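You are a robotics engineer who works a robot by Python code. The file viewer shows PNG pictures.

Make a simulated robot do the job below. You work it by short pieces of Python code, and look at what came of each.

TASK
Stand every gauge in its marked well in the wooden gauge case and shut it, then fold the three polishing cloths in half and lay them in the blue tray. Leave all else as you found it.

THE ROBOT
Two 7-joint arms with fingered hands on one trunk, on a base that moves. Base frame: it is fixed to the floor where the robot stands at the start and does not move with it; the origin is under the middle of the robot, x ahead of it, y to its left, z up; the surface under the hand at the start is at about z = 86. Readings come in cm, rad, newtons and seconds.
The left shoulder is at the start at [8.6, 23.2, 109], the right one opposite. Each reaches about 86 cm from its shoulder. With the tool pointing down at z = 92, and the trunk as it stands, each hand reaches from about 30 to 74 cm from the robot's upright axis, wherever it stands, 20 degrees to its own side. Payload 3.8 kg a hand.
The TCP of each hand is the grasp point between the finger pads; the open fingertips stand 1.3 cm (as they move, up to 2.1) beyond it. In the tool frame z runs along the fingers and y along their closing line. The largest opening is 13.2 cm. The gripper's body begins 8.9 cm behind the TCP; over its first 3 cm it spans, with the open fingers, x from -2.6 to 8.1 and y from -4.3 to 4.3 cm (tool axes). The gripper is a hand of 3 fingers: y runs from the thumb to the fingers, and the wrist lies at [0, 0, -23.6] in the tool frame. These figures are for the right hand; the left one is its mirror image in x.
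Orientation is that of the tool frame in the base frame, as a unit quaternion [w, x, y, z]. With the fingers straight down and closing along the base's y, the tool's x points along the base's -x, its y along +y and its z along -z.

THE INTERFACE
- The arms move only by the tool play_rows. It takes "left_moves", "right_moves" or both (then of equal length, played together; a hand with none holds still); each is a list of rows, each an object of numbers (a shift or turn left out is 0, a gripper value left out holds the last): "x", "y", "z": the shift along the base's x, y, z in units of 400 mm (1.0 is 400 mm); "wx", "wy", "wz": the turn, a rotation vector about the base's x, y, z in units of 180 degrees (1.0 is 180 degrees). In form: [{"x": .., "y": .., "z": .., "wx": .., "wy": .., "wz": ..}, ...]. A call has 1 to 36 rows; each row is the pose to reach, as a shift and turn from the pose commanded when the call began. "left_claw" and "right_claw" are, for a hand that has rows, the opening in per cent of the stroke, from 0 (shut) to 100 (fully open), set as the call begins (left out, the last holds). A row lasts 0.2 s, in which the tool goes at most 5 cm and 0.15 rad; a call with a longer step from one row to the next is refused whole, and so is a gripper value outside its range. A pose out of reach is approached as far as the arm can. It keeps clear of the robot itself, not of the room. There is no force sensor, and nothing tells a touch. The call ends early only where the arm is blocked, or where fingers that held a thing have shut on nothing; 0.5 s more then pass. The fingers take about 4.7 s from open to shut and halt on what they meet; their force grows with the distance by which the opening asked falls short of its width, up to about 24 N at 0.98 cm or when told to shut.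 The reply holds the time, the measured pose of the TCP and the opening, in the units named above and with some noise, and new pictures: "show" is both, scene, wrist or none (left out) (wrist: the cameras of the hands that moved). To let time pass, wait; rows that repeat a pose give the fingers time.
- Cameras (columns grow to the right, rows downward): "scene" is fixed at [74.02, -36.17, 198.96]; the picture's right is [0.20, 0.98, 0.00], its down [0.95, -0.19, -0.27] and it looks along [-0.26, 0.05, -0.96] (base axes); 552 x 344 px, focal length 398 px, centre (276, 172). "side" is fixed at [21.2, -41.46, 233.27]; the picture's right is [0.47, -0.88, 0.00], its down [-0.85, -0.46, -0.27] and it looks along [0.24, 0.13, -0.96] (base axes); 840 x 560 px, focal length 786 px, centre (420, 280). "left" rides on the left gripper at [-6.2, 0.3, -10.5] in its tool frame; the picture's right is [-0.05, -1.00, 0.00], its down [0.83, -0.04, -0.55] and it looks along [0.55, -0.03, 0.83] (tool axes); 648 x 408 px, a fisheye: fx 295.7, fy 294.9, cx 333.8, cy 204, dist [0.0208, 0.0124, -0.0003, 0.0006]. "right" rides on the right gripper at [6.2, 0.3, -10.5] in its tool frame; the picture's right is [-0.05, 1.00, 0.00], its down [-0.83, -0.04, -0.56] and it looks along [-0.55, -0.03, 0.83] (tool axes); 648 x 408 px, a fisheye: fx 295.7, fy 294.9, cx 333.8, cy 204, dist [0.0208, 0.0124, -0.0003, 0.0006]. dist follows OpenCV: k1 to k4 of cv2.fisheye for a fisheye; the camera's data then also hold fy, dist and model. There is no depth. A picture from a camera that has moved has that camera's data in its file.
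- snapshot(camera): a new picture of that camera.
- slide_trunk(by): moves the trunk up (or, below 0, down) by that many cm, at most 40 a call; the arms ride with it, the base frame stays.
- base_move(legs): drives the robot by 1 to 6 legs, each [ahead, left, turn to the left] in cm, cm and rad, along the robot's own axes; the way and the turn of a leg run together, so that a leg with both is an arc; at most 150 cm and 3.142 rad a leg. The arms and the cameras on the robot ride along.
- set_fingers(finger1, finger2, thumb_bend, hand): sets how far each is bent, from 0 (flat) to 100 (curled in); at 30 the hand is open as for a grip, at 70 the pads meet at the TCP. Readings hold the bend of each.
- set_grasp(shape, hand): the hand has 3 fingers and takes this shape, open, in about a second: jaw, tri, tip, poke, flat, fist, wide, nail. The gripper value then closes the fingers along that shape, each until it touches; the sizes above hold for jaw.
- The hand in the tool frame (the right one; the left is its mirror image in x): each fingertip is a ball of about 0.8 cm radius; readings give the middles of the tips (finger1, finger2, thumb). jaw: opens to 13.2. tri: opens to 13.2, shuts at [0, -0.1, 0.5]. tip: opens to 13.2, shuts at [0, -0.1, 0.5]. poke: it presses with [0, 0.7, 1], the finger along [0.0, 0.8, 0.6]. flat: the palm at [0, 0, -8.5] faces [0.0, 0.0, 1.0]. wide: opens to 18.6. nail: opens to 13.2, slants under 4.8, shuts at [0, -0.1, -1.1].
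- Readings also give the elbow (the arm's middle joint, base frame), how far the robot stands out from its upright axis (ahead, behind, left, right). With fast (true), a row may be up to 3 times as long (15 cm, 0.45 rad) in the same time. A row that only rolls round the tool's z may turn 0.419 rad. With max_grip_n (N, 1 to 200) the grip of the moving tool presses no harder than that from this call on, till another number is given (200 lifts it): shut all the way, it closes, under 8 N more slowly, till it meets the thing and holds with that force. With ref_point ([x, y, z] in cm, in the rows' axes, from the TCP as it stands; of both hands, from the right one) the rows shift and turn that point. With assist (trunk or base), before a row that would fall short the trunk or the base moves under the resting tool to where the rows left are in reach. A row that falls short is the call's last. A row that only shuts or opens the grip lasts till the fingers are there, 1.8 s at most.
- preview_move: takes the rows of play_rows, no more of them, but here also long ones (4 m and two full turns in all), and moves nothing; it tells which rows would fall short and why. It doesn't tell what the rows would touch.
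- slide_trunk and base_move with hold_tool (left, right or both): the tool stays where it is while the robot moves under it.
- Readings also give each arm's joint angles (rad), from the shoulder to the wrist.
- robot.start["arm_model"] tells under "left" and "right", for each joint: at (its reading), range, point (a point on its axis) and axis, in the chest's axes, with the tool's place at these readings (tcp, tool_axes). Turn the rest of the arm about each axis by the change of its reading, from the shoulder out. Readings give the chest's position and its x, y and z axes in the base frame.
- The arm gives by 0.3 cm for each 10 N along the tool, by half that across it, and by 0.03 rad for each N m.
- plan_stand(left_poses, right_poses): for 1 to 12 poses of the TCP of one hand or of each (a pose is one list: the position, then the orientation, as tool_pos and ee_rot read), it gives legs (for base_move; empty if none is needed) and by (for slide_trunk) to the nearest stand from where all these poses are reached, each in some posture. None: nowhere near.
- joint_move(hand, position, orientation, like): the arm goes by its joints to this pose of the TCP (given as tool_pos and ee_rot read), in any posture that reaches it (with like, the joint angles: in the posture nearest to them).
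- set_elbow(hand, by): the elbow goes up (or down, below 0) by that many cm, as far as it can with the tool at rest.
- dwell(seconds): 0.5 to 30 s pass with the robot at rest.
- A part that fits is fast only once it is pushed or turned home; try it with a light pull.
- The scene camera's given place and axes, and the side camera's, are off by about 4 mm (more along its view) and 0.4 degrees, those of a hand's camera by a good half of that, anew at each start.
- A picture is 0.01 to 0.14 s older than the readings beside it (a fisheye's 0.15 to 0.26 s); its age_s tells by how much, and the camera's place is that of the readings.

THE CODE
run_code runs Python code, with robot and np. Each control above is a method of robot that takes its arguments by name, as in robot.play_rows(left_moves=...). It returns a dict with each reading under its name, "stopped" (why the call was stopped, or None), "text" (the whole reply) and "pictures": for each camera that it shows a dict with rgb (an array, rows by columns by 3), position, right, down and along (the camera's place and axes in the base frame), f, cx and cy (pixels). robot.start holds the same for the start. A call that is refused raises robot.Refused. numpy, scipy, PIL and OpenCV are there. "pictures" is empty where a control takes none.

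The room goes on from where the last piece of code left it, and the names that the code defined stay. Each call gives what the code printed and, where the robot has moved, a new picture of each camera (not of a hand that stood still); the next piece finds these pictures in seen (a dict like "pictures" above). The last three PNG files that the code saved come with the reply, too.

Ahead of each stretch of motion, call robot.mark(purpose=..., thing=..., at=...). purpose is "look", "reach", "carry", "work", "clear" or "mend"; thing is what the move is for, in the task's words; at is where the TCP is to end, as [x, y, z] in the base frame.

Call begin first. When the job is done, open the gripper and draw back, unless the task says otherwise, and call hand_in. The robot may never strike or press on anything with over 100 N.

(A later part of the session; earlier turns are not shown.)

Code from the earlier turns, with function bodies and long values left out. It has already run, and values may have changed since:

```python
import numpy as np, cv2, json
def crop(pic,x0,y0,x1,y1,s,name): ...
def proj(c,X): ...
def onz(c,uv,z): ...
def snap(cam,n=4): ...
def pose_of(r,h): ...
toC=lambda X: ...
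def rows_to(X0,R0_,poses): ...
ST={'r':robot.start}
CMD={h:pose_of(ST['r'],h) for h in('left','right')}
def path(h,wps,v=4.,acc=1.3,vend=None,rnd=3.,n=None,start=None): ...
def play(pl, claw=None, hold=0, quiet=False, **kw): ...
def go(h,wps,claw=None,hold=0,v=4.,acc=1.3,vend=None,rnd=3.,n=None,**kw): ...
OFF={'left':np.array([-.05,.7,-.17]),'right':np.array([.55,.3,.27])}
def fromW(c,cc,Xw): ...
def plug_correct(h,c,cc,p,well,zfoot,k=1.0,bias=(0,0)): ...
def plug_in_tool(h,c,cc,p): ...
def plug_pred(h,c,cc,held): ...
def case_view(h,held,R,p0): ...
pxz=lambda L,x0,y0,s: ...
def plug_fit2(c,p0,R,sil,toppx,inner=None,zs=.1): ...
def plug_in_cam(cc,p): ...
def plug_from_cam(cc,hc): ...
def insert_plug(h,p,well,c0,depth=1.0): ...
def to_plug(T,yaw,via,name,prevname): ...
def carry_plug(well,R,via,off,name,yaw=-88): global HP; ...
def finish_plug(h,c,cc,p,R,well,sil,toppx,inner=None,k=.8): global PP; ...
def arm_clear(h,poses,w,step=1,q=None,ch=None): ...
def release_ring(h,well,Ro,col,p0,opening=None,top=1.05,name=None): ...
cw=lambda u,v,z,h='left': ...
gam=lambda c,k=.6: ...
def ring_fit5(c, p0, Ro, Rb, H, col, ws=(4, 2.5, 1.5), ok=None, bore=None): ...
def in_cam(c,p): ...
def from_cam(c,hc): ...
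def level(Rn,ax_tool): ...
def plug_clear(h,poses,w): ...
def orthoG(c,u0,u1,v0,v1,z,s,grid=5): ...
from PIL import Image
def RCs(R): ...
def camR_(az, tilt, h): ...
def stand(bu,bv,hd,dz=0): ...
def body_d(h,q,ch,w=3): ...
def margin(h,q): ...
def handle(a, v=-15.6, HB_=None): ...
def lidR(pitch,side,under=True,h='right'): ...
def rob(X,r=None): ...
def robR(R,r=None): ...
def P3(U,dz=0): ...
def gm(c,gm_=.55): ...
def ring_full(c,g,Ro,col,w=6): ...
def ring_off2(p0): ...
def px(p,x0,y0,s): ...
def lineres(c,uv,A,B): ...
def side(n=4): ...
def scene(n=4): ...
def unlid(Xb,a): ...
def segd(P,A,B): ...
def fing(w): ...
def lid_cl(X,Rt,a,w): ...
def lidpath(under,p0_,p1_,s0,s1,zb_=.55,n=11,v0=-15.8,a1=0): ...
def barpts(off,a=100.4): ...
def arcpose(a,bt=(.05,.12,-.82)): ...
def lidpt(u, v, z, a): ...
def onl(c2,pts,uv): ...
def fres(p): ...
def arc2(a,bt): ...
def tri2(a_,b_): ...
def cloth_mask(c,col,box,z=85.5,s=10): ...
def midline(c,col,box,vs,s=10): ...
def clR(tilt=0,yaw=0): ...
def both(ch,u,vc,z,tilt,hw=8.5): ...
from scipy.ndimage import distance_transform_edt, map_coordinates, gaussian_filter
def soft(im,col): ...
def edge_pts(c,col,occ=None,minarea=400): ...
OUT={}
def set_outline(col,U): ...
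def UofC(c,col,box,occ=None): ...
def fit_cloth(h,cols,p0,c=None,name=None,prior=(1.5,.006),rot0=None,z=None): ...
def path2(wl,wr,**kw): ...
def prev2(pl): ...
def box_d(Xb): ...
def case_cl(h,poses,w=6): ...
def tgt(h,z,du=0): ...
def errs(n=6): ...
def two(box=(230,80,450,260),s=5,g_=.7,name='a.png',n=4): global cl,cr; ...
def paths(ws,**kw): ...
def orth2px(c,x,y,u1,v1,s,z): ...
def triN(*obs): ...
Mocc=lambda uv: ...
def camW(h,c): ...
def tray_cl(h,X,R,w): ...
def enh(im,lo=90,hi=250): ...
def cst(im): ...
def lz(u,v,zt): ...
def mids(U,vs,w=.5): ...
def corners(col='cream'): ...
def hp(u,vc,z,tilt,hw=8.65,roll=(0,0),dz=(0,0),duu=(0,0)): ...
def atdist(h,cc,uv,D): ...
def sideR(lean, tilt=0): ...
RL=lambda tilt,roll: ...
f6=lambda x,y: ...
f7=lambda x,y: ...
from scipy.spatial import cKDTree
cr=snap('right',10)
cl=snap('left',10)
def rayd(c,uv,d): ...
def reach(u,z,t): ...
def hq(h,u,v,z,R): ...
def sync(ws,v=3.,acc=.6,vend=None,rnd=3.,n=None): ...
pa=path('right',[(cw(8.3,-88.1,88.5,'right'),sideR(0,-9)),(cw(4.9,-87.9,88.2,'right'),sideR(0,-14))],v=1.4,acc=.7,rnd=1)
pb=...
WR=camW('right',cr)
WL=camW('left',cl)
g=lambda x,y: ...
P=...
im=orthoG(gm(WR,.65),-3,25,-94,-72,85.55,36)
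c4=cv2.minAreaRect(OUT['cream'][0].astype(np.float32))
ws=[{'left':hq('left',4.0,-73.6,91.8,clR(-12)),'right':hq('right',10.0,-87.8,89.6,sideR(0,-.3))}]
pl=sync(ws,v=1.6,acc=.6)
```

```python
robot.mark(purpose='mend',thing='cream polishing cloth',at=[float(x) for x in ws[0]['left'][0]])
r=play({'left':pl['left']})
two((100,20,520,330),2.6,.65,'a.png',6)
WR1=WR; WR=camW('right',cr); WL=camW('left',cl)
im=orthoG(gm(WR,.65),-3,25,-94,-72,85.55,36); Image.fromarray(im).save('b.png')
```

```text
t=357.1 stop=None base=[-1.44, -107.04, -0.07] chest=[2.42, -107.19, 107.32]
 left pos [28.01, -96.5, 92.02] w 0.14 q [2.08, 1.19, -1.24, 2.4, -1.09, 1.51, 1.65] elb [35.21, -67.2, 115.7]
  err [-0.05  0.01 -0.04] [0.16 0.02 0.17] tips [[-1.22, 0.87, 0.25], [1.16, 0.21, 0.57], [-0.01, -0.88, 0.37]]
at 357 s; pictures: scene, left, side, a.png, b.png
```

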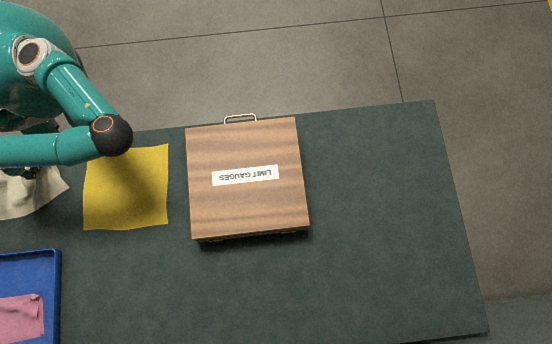

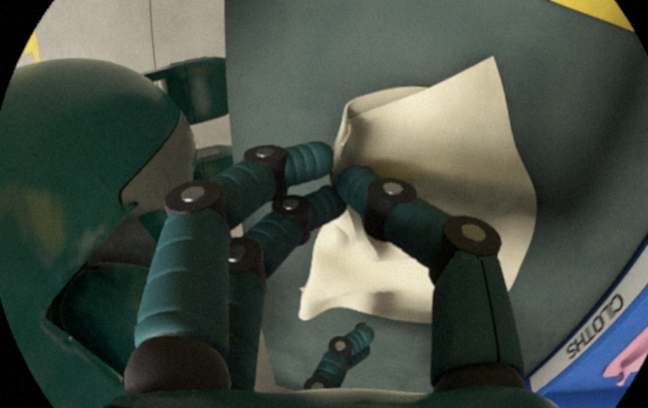

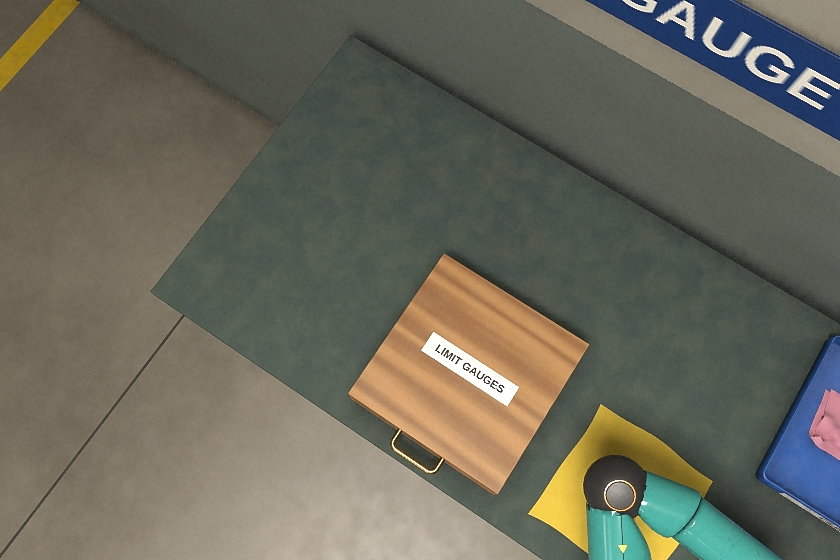

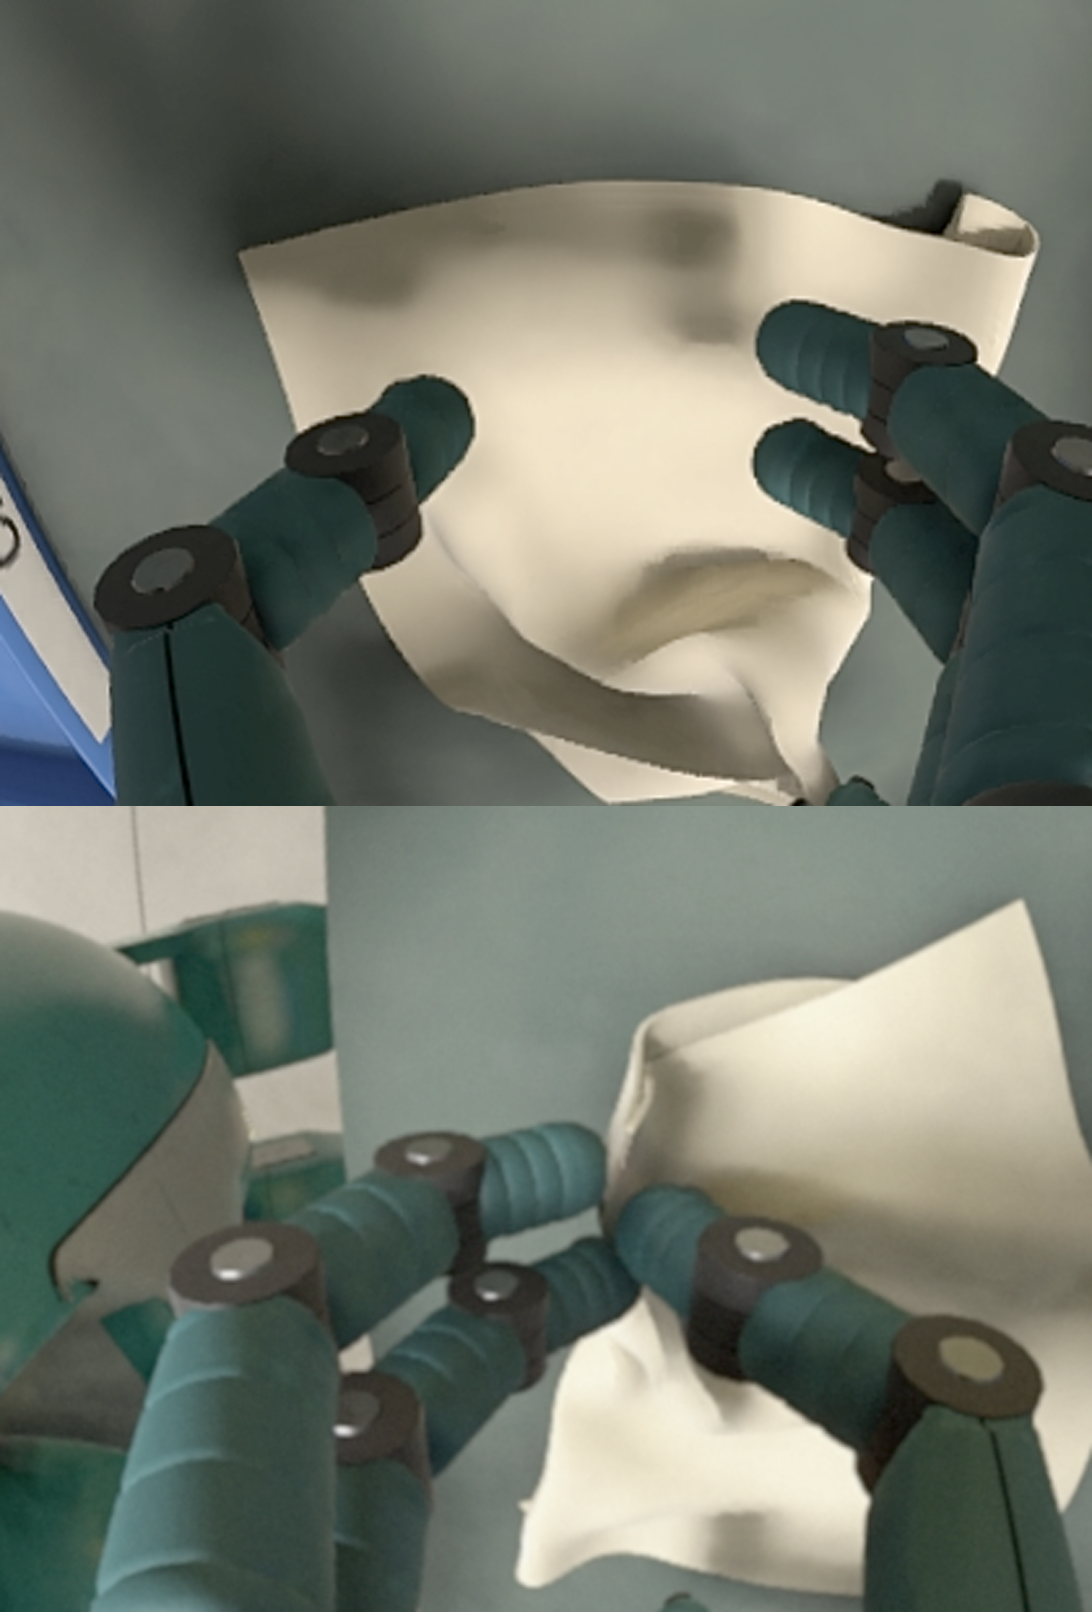

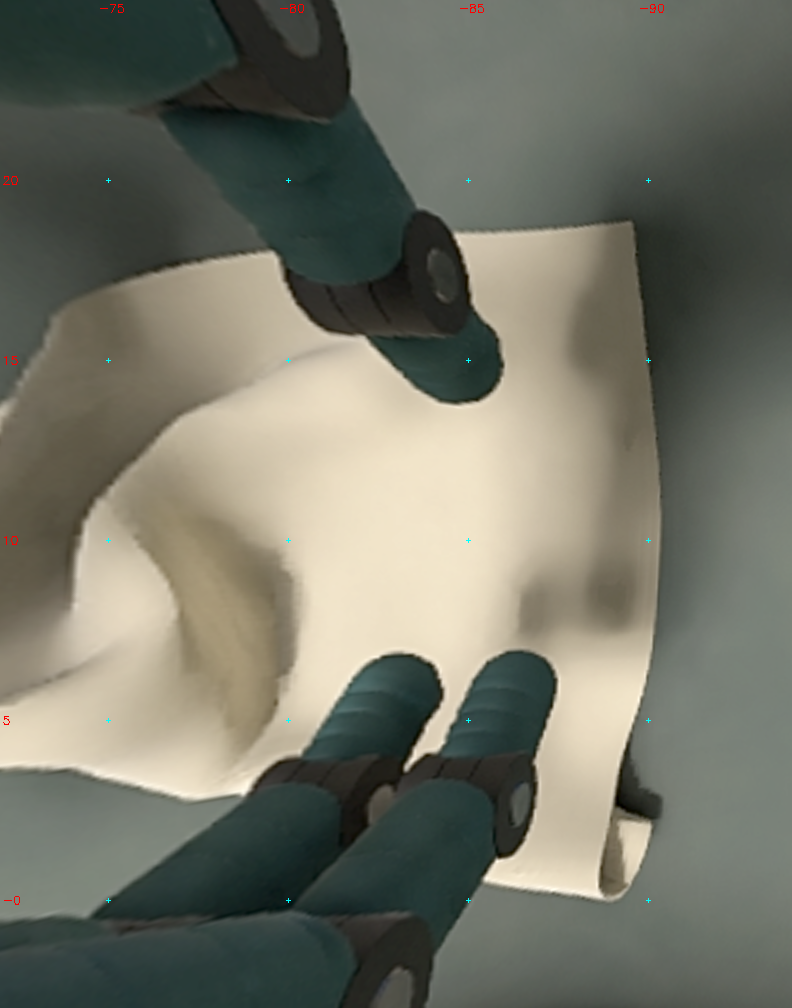

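```python
crop(gm(cr,.6),400,70,520,170,9,'a.png'); crop(gm(cl,.7),285,260,445,345,7,'b.png')
eR=np.array([g(*p) for p in [(240,252),(330,229),(430,203),(520,187),(600,181),(680,182),(760,190),(820,203),(880,221),(940,235),(990,249),(1025,257)]])
# left-camera edge polyline
m=cl['rgb'].astype(float).sum(2); eL=[]
for x in range(304,430,3):
    col=m[295:335,x]; gsum=np.diff(gaussian_filter(col,1)); k=gsum.argmin(); eL.append((x,295+k+.5))
eL=np.array(eL,float); t=np.linspace(0,len(eL)-1,500); EL=np.stack([np.interp(t,np.arange(len(eL)),eL[:,k]) for k in (0,1)],1); kd=cKDTree(EL)
out=[]
for p in eR:
    zs=np.linspace(85,88.5,141); Xs=np.array([onz(WR,p,z) for z in zs]); d=kd.query(proj(WL,Xs))[0]; i=d.argmin(); print(p.round(0),toC(Xs[i]).round(2),d[i].round(2),'flat',toC(onz(WR,p,85.55)).round(2))
```

```text
[192. 117.] [ 17.6  -90.14  87.78] 56.17 flat [ 18.79 -89.56  85.55]
[227. 108.] [ 16.   -90.08  86.65] 36.14 flat [ 16.43 -89.81  85.55]
[265.  98.] [ 14.   -90.18  85.72] 13.26 flat [ 14.05 -90.14  85.55]
[300.  92.] [ 12.07 -90.3   85.45] 0.08 flat [ 12.06 -90.32  85.55]
[330.  89.] [ 10.36 -90.34  85.5 ] 0.01 flat [ 10.36 -90.35  85.55]
[361.  90.] [  8.67 -90.26  85.55] 0.07 flat [  8.67 -90.26  85.55]
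[392.  93.] [  6.93 -90.04  85.48] 0.16 flat [  6.94 -90.05  85.55]
[415.  98.] [  5.59 -89.76  85.55] 0.05 flat [  5.59 -89.76  85.55]
[438. 105.] [  4.26 -89.45  85.82] 0.1 flat [  4.16 -89.37  85.55]
[461. 110.] [  3.12 -89.38  86.58] 0.09 flat [  2.65 -89.08  85.55]
[480. 115.] [  2.35 -89.39  87.5 ] 0.01 flat [  1.3  -88.79  85.55]
[494. 119.] [  1.77 -89.41  88.  ] 0.08 flat [  0.3  -88.63  85.55]
at 357 s; pictures: a.png, b.png
```

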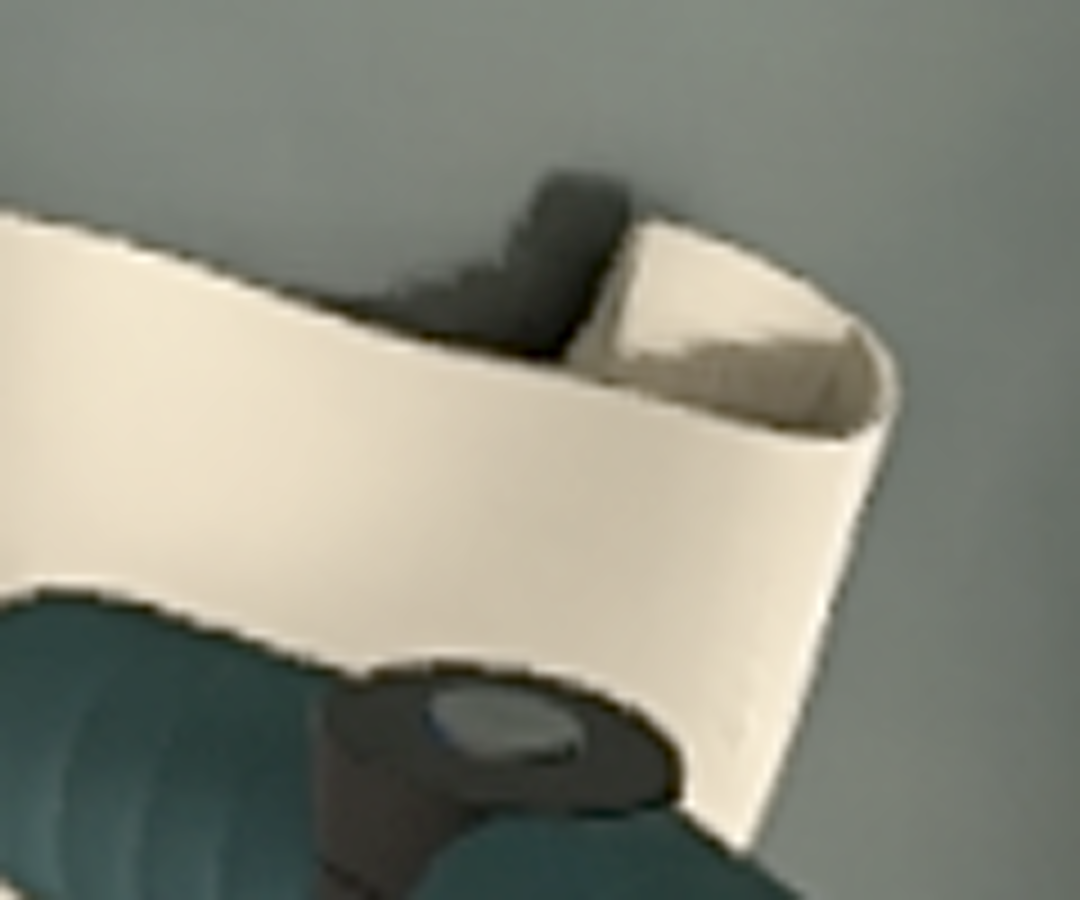

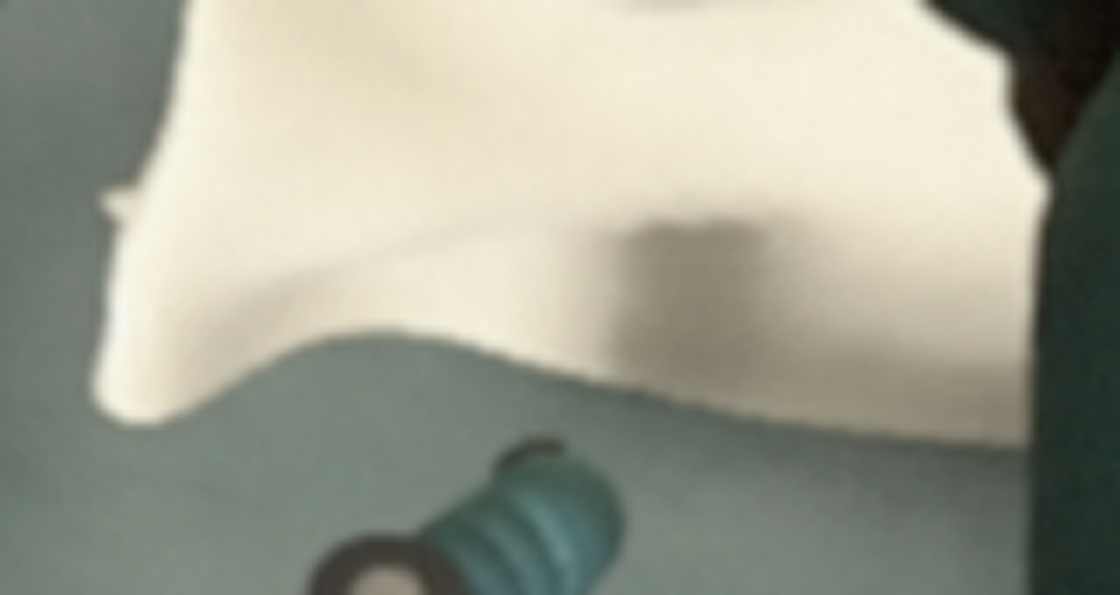

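```python
Rp=clR(-.3,2)
Tp=cw(6.55,-87.45,87.35,'right')
robot.mark(purpose='mend',thing='cream polishing cloth',at=[float(x) for x in Tp])
r=go('right',[(cw(9.4,-87.45,87.75,'right'),Rp),(cw(6.7,-87.45,87.6,'right'),Rp),(Tp,Rp)],claw={'right':4.5},v=1.3,acc=.7,vend=.25,rnd=1.0,hold=1)
two((100,60,560,330),2.4,.6,'a.png',6)
WR=camW('right',cr); WL=camW('left',cl)
im=orthoG(gm(WR,.6),-3,25,-94,-72,85.55,36); Image.fromarray(im).save('b.png')
```

```text
t=359.0 stop=None base=[-1.44, -107.04, -0.07] chest=[2.39, -107.23, 107.42]
 right pos [28.2, -110.09, 87.46] w 4.46 q [2.31, 0.76, -1.54, 2.3, -1.37, 1.27, 1.96] elb [35.09, -138.01, 119.41]
  err [0.07 0.02 0.13] [ 0.07 -0.06 -0.41] tips [[1.18, 2.85, 0.48], [-1.23, 2.95, 0.39], [0.06, -3.3, 0.4]]
at 359 s; pictures: scene, right, side, a.png, b.png
```

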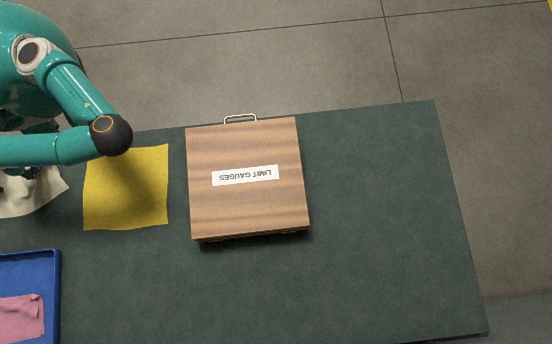

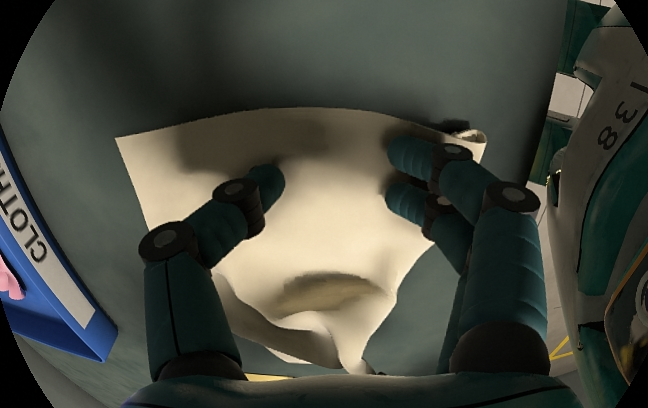

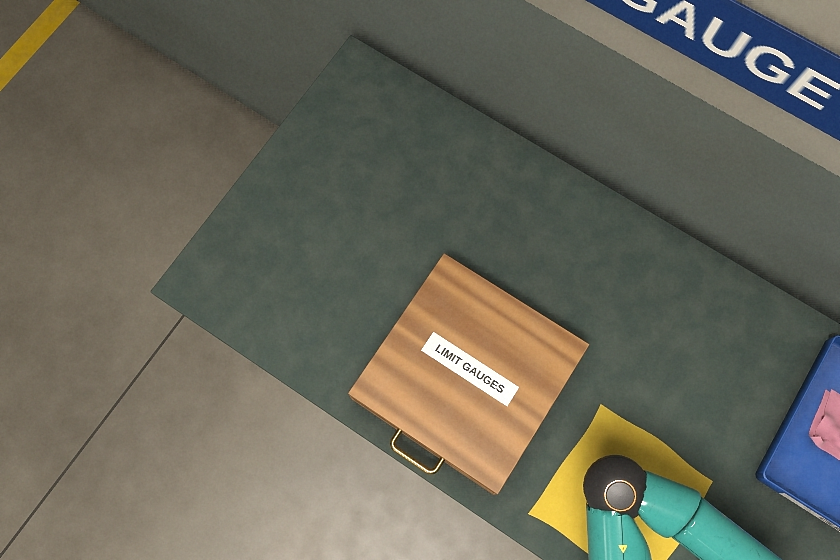

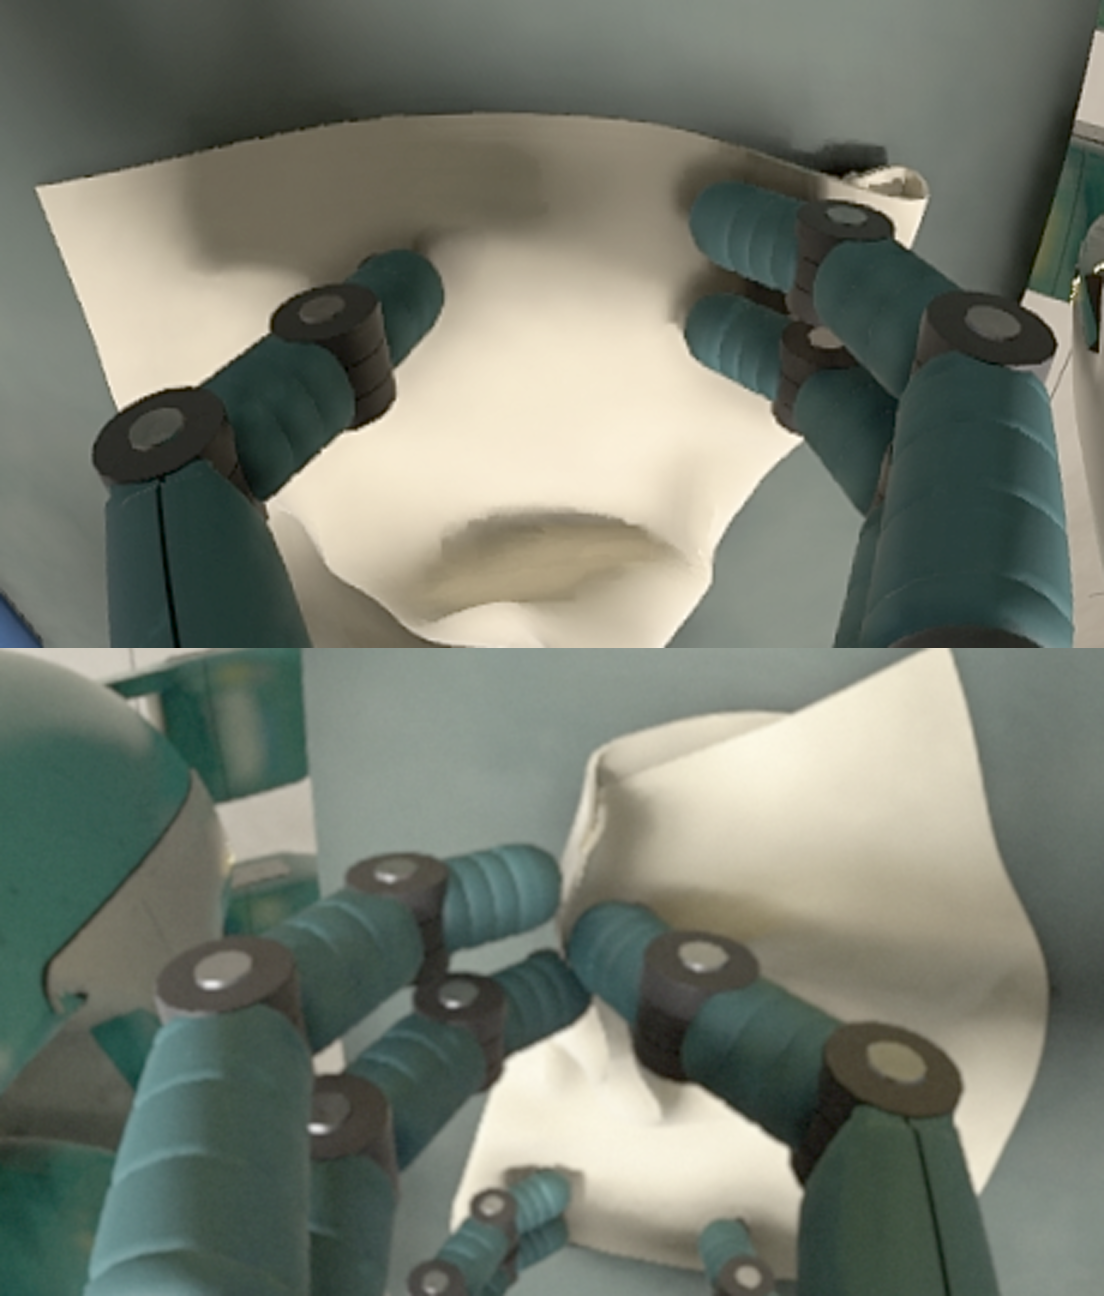

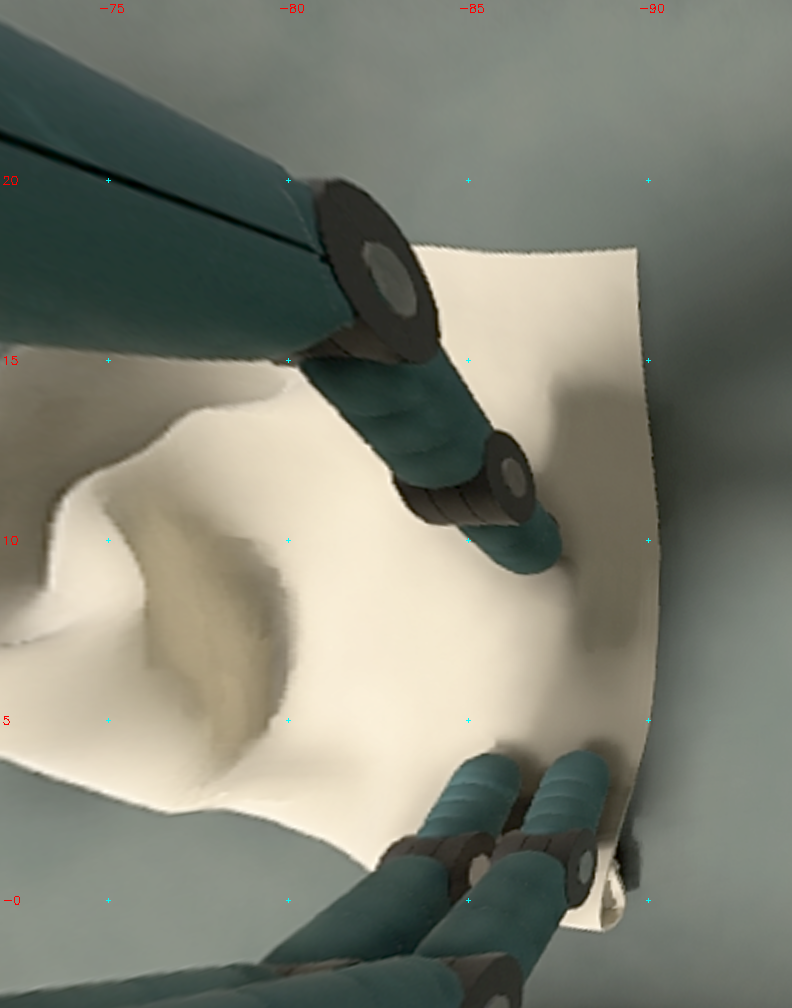

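```python
Rp=clR(-.6,1)
Tp=cw(5.45,-87.45,87.15,'right')
r=go('right',[(cw(6.4,-87.45,87.72,'right'),Rp),(cw(5.5,-87.45,87.68,'right'),Rp),(Tp,Rp)],v=.6,acc=.5,vend=.25,rnd=.3,hold=1)
two((100,60,560,330),2.4,.6,'a.png',6)
WR=camW('right',cr)
im=orthoG(gm(WR,.6),-3,25,-94,-72,85.55,36); Image.fromarray(im).save('b.png')
print(toC(pose_of(ST['r'],'right')[0]+OFF['right']))
```

```text
t=360.7 stop=None base=[-1.44, -107.04, -0.07] chest=[2.37, -107.23, 107.42]
 right pos [27.03, -110.03, 87.4] w 4.50 q [2.31, 0.75, -1.53, 2.32, -1.36, 1.26, 2.0] elb [35.1, -137.79, 119.31]
  err [-0.01 -0.02  0.27] [0.07 0.29 0.19] tips [[1.21, 2.82, 0.42], [-1.13, 3.01, 0.56], [0.06, -3.3, 0.4]]
[  5.44 -87.47  87.42]
at 361 s; pictures: scene, right, side, a.png, b.png
```

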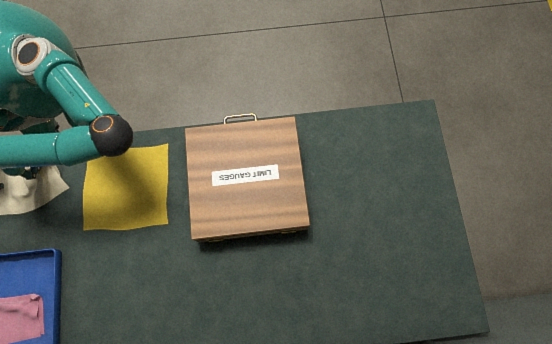

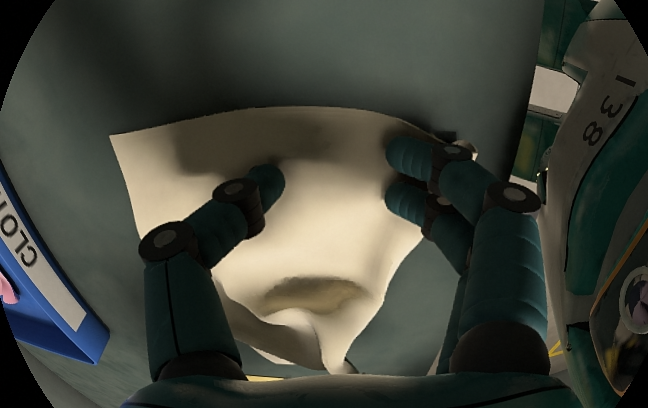

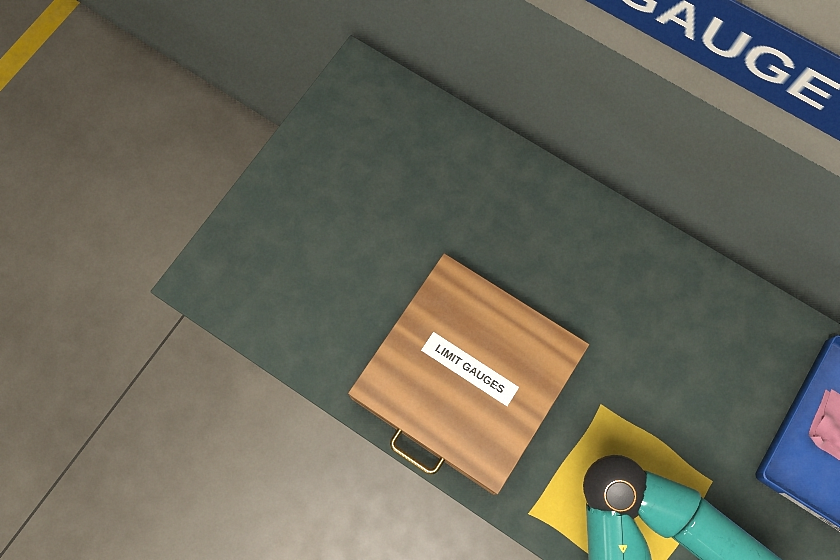

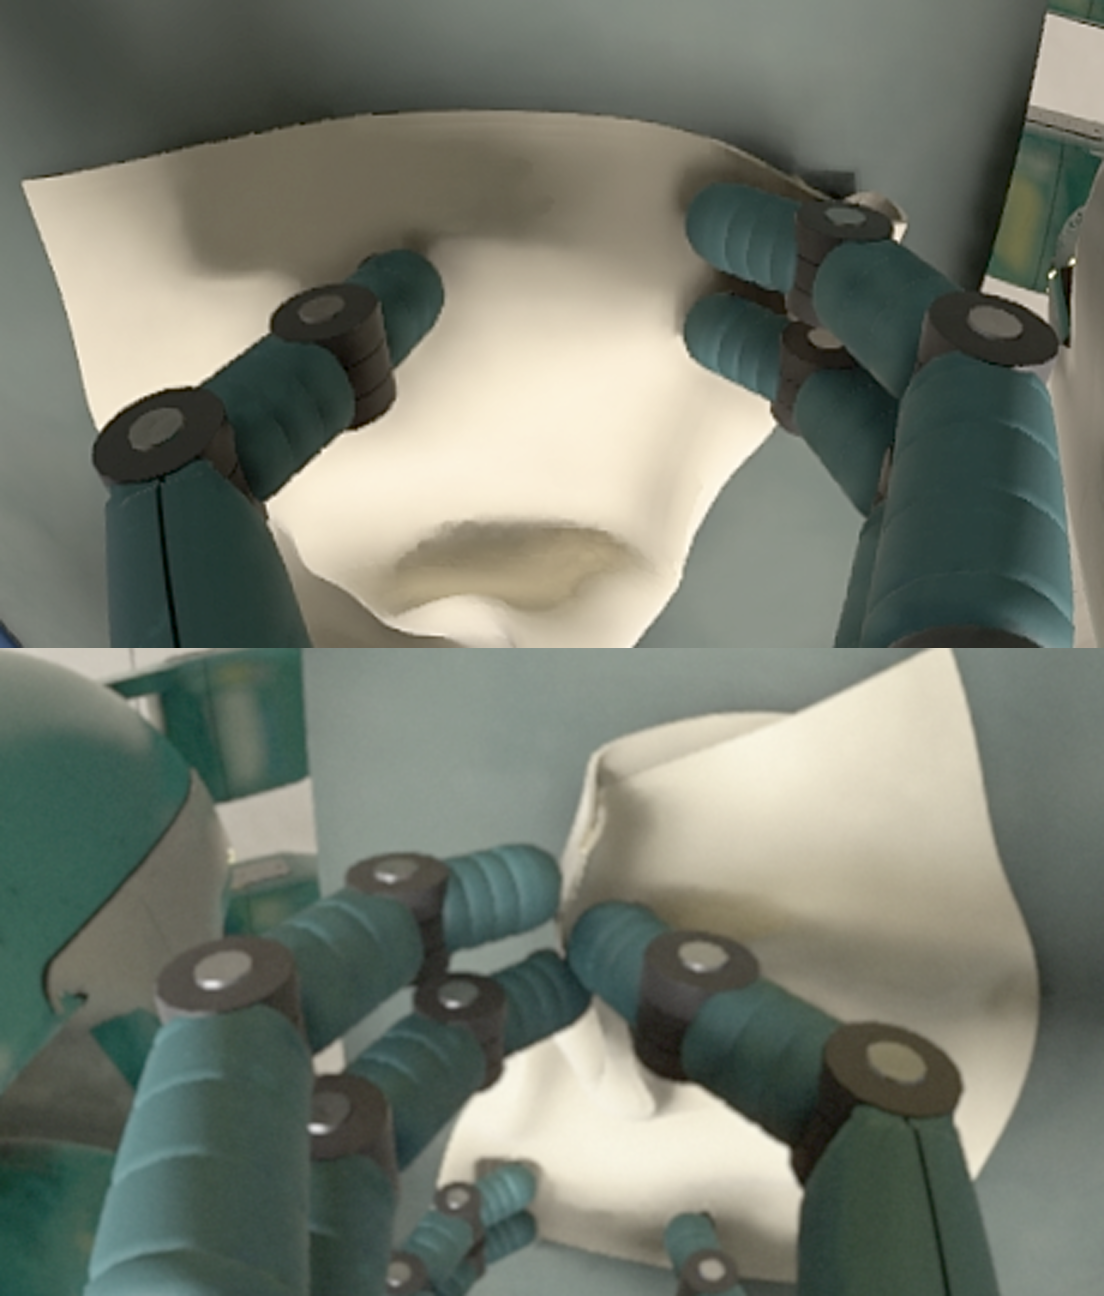

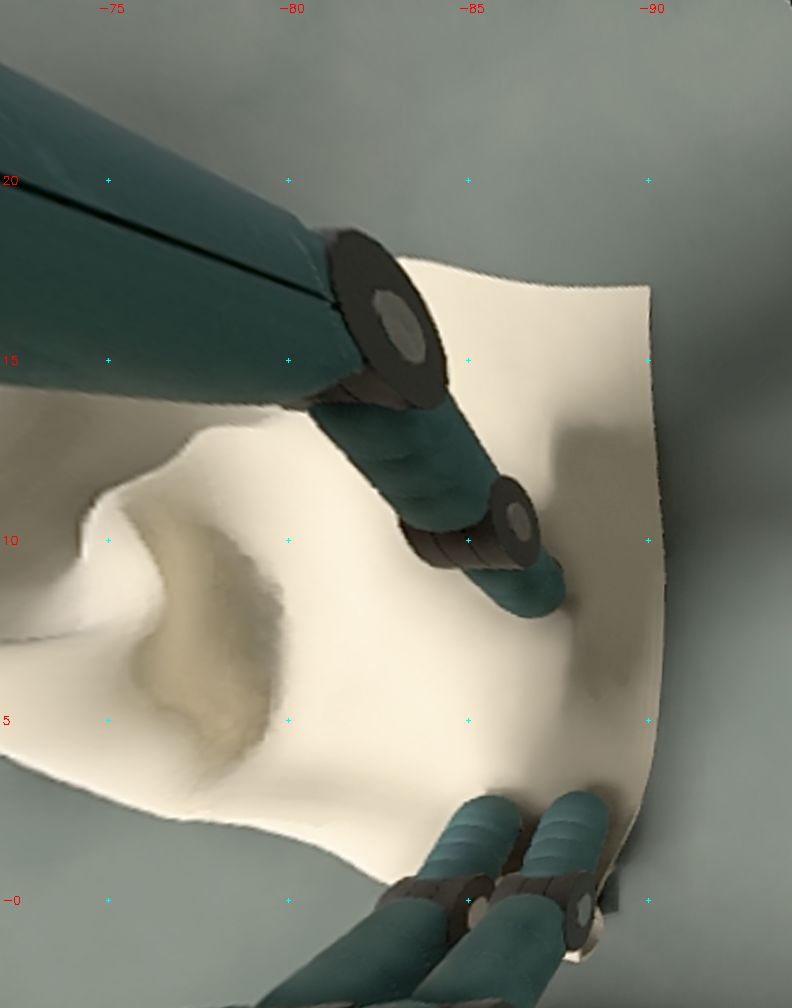

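```python
Rp=clR(-1.0,1); Tp=cw(5.45,-87.45,87.15,'right')
r=play({'right':[(Tp,Rp)]*3},claw={'right':2.4})
cr=snap('right',6); crop(gm(cr,.6),100,70,520,300,2.6,'a.png')
WR=camW('right',cr); print(toC(pose_of(ST['r'],'right')[0]+OFF['right']))
im=orthoG(gm(WR,.6),-3,25,-94,-72,85.55,36); Image.fromarray(im).save('b.png')
```

```text
t=361.8 stop=None base=[-1.44, -107.03, -0.07] chest=[2.38, -107.22, 107.42]
 right pos [27.02, -110.01, 87.16] w 1.38 q [2.31, 0.75, -1.54, 2.32, -1.37, 1.26, 2.01] elb [35.2, -137.71, 119.21]
  err [-0.02  0.    0.03] [ 0.05 -0.11  0.19] tips [[1.2, 0.85, 0.25], [-1.18, 0.65, 0.2], [0.04, -0.59, -0.1]]
[  5.43 -87.45  87.18]
at 362 s; pictures: scene, right, side, a.png, b.png
```

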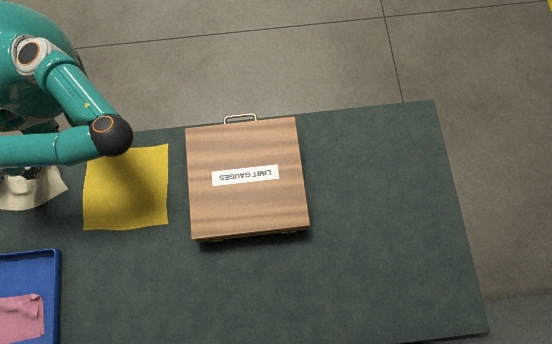

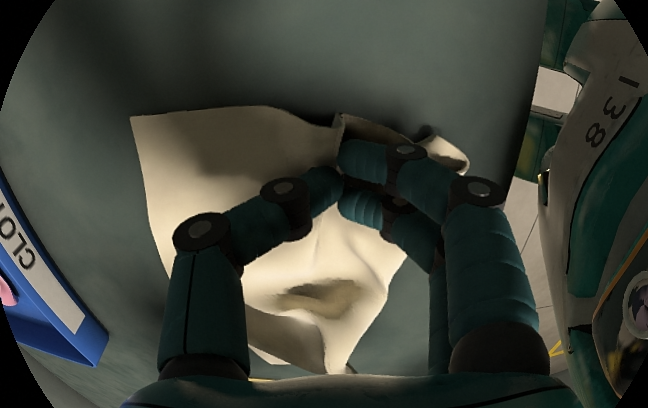

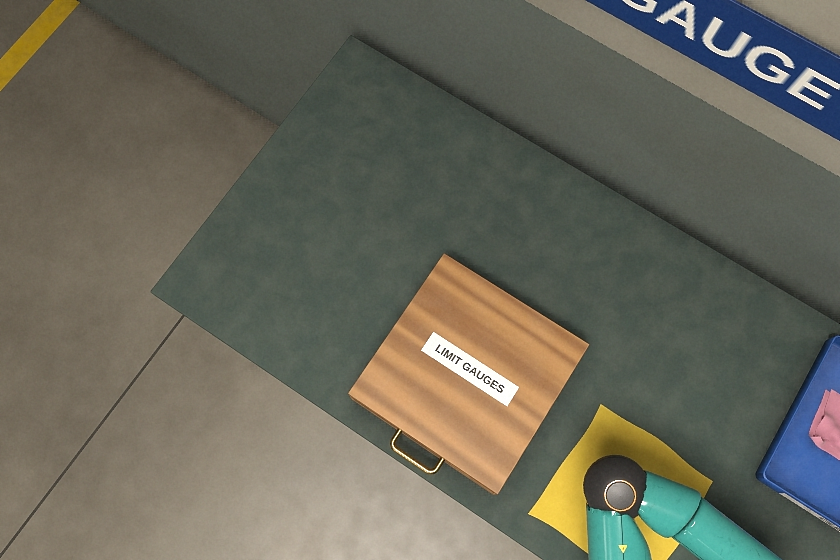

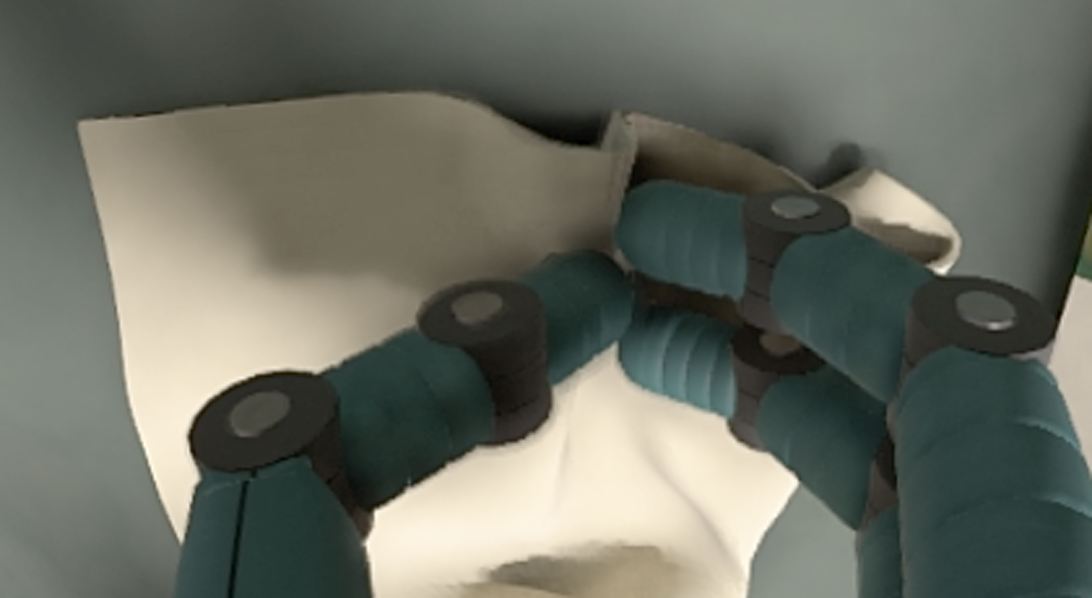

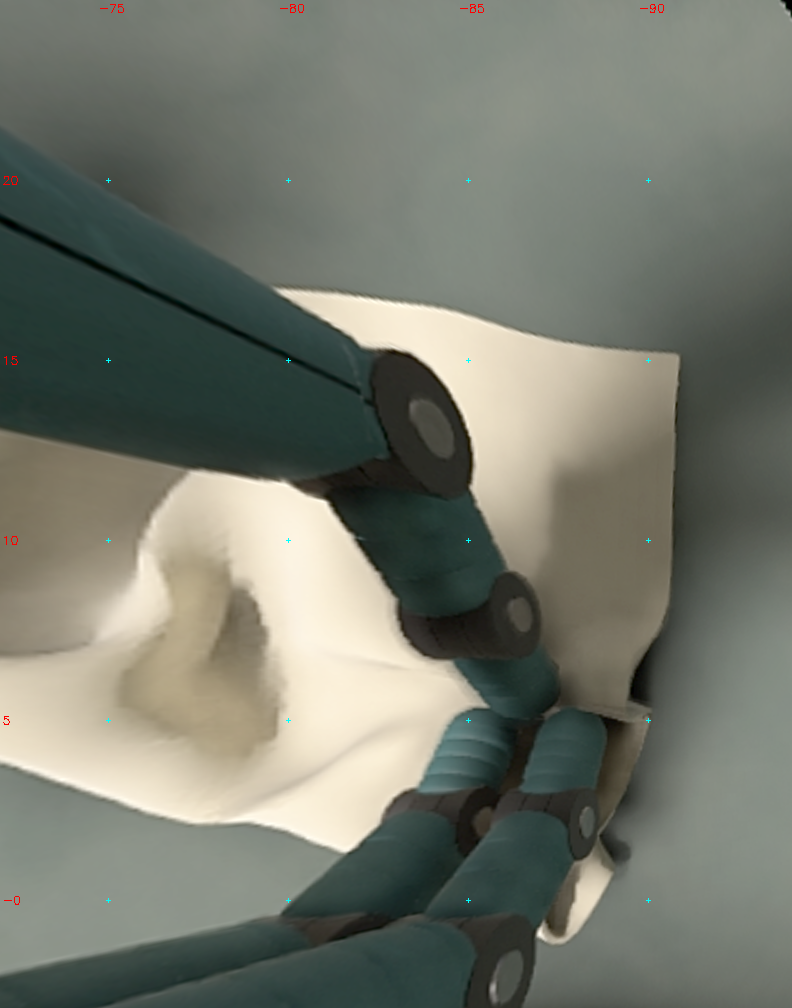

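```python
TH=np.array([0,-3.45,.42])
def thumb_at(u,v,z,t,yaw=0):
    R=clR(t,yaw); return (cw(u,v,z,'right')-R@TH,R)
robot.mark(purpose='mend',thing='cream polishing cloth',at=[float(x) for x in thumb_at(15.2,-87.9,86.8,-18)[0]])
pa=path('right',[(cw(5.2,-87.5,87.9,'right'),clR(-3,1)),thumb_at(6.7,-87.9,87.6,-18),thumb_at(6.7,-87.9,86.8,-18)],v=1.6,acc=.8,vend=.3,rnd=.5)
print(len(pa),robot.preview_move(right_moves=rows_to(*CMD['right'],pa))['text'][:100])
r=play({'right':pa},claw={'right':5.0})
print('thumb',toC(pose_of(r,'right')[0]+OFF['right']+pose_of(r,'right')[1]@np.array(r['right_fingertips'][2])))
cr=snap('right',6); crop(gm(cr,.6),60,50,520,300,2.4,'a.png'); WR=camW('right',cr)
im=orthoG(gm(WR,.6),-3,25,-94,-72,85.55,36); Image.fromarray(im).save('b.png')
```

```text
9 every row is in reach
right fingertips at the last pose, as now bent (base frame): [[24.0, -111.4, 8
t=364.1 stop=None base=[-1.44, -107.04, -0.07] chest=[2.38, -107.23, 107.42]
 right pos [25.16, -110.32, 88.42] w 4.96 q [2.2, 0.81, -1.47, 2.2, -1.1, 1.29, 1.78] elb [35.39, -140.29, 116.29]
  err [ 0.05 -0.02  0.18] [ 0.19 -0.26 -0.12] tips [[1.17, 3.31, 0.5], [-1.19, 3.35, 0.52], [0.0, -3.37, 0.4]]
thumb [  6.69 -87.91  87.03]
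at 365 s; pictures: scene, right, side, a.png, b.png
```

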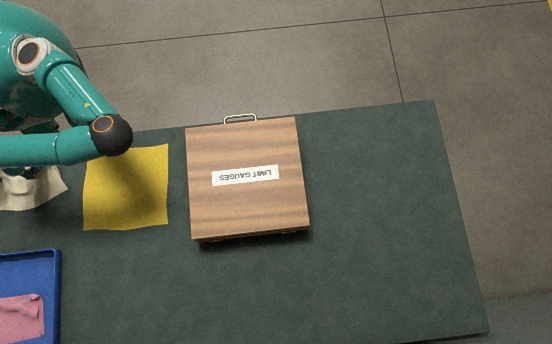

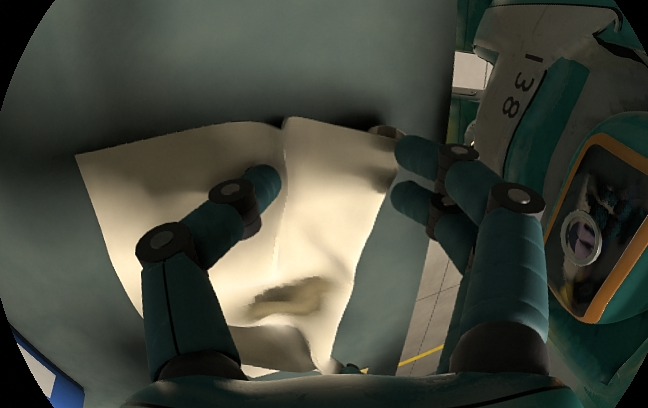

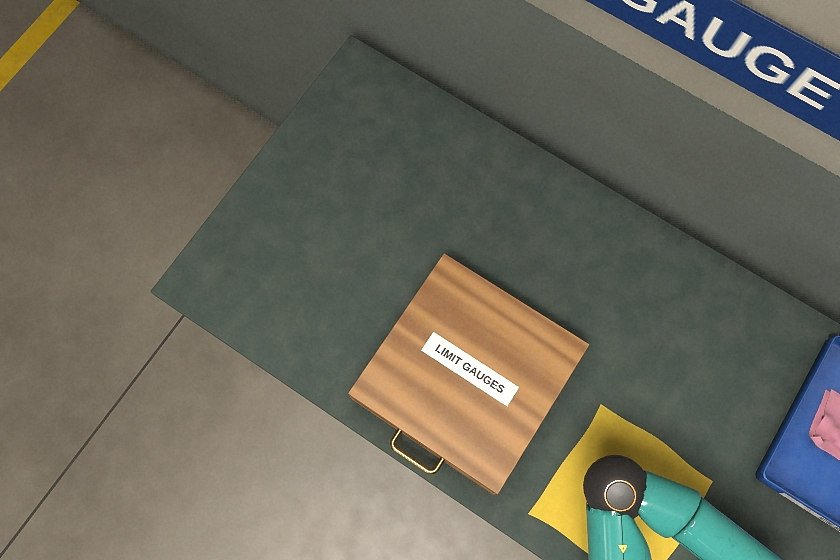

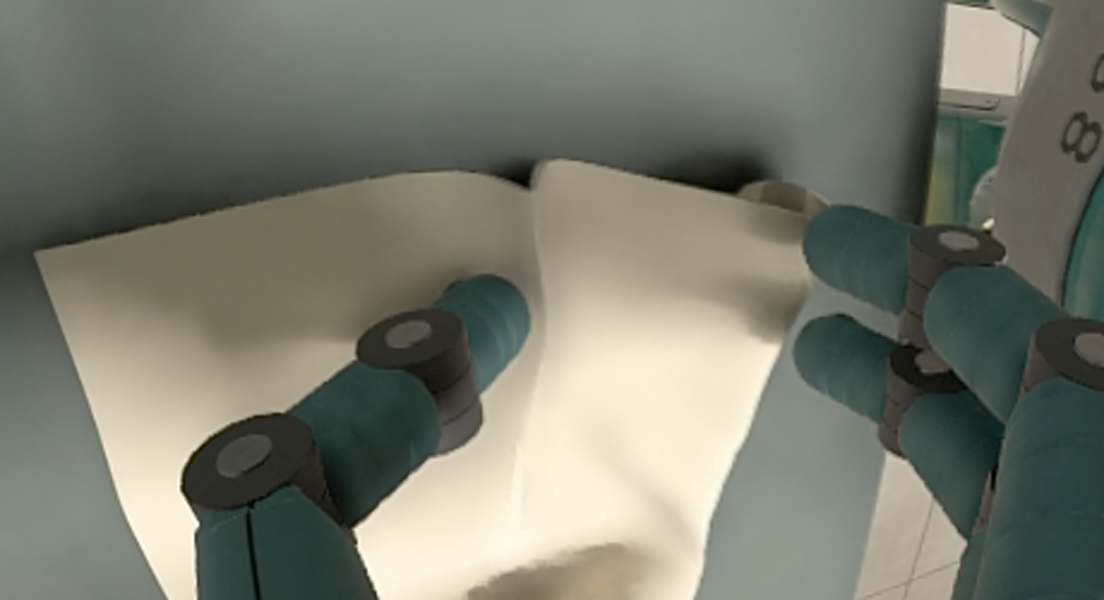

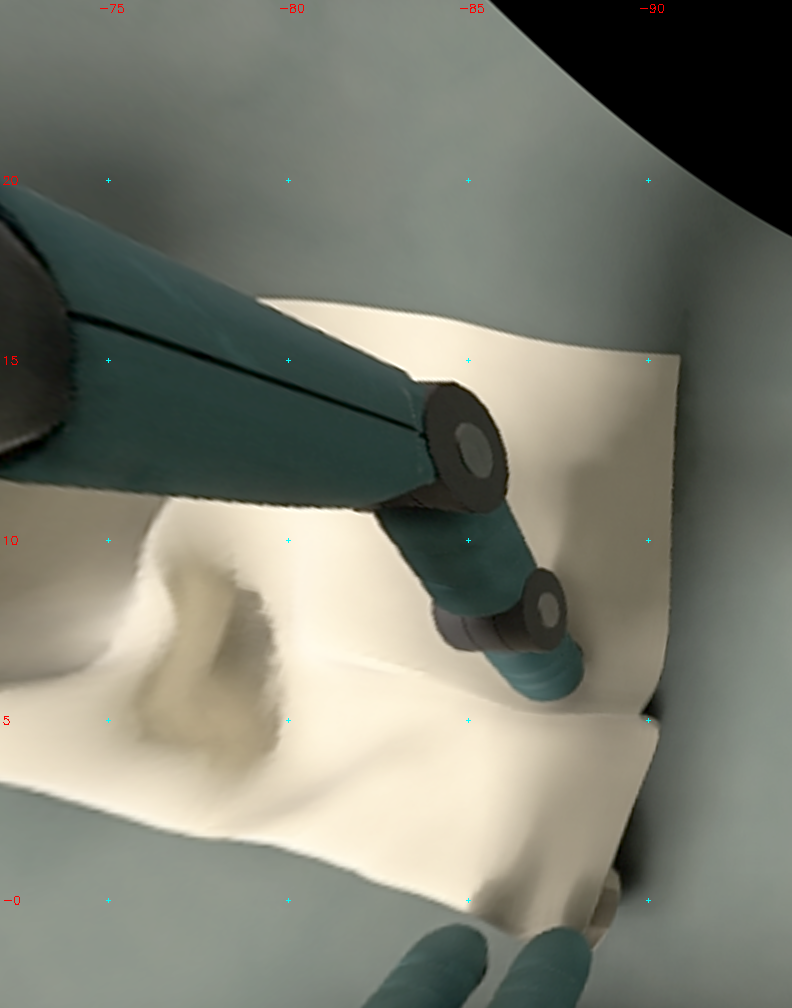

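```python
ws=[{'left':hq('left',9.6,-73.4,92.0,clR(-8)),'right':thumb_at(15.2,-88.0,86.8,-18)}]
pl=sync(ws,v=1.3,acc=.5)
r=play(pl)
print('thumb',toC(pose_of(r,'right')[0]+OFF['right']+pose_of(r,'right')[1]@np.array(r['right_fingertips'][2])))
two((60,50,520,330),2.4,.6,'a.png',6); WR=camW('right',cr); WL=camW('left',cl)
im=orthoG(gm(WR,.6),-3,27,-94,-72,85.55,34); Image.fromarray(im).save('b.png')
```

```text
t=369.9 stop=None base=[-1.44, -107.04, -0.07] chest=[2.34, -107.22, 107.44]
 left pos [33.61, -96.78, 92.22] w 0.14 q [2.06, 1.19, -1.25, 2.26, -1.18, 1.56, 1.53] elb [35.31, -67.08, 115.31]
 right pos [33.51, -111.07, 88.42] w 5.02 q [2.16, 0.82, -1.48, 1.93, -1.08, 1.41, 1.52] elb [35.42, -140.88, 115.29]
  err [-0.05  0.   -0.04] [-0.33 -0.03  0.15] tips [[-1.22, 0.87, 0.25], [1.16, 0.21, 0.57], [-0.01, -0.88, 0.37]]
  err [-0.06  0.05  0.18] [ 0.2  -0.1  -0.12] tips [[1.17, 3.31, 0.5], [-1.19, 3.35, 0.52], [0.0, -3.37, 0.4]]
thumb [ 15.07 -87.96  87.03]
at 371 s; pictures: scene, right, left, side, a.png, b.png
```

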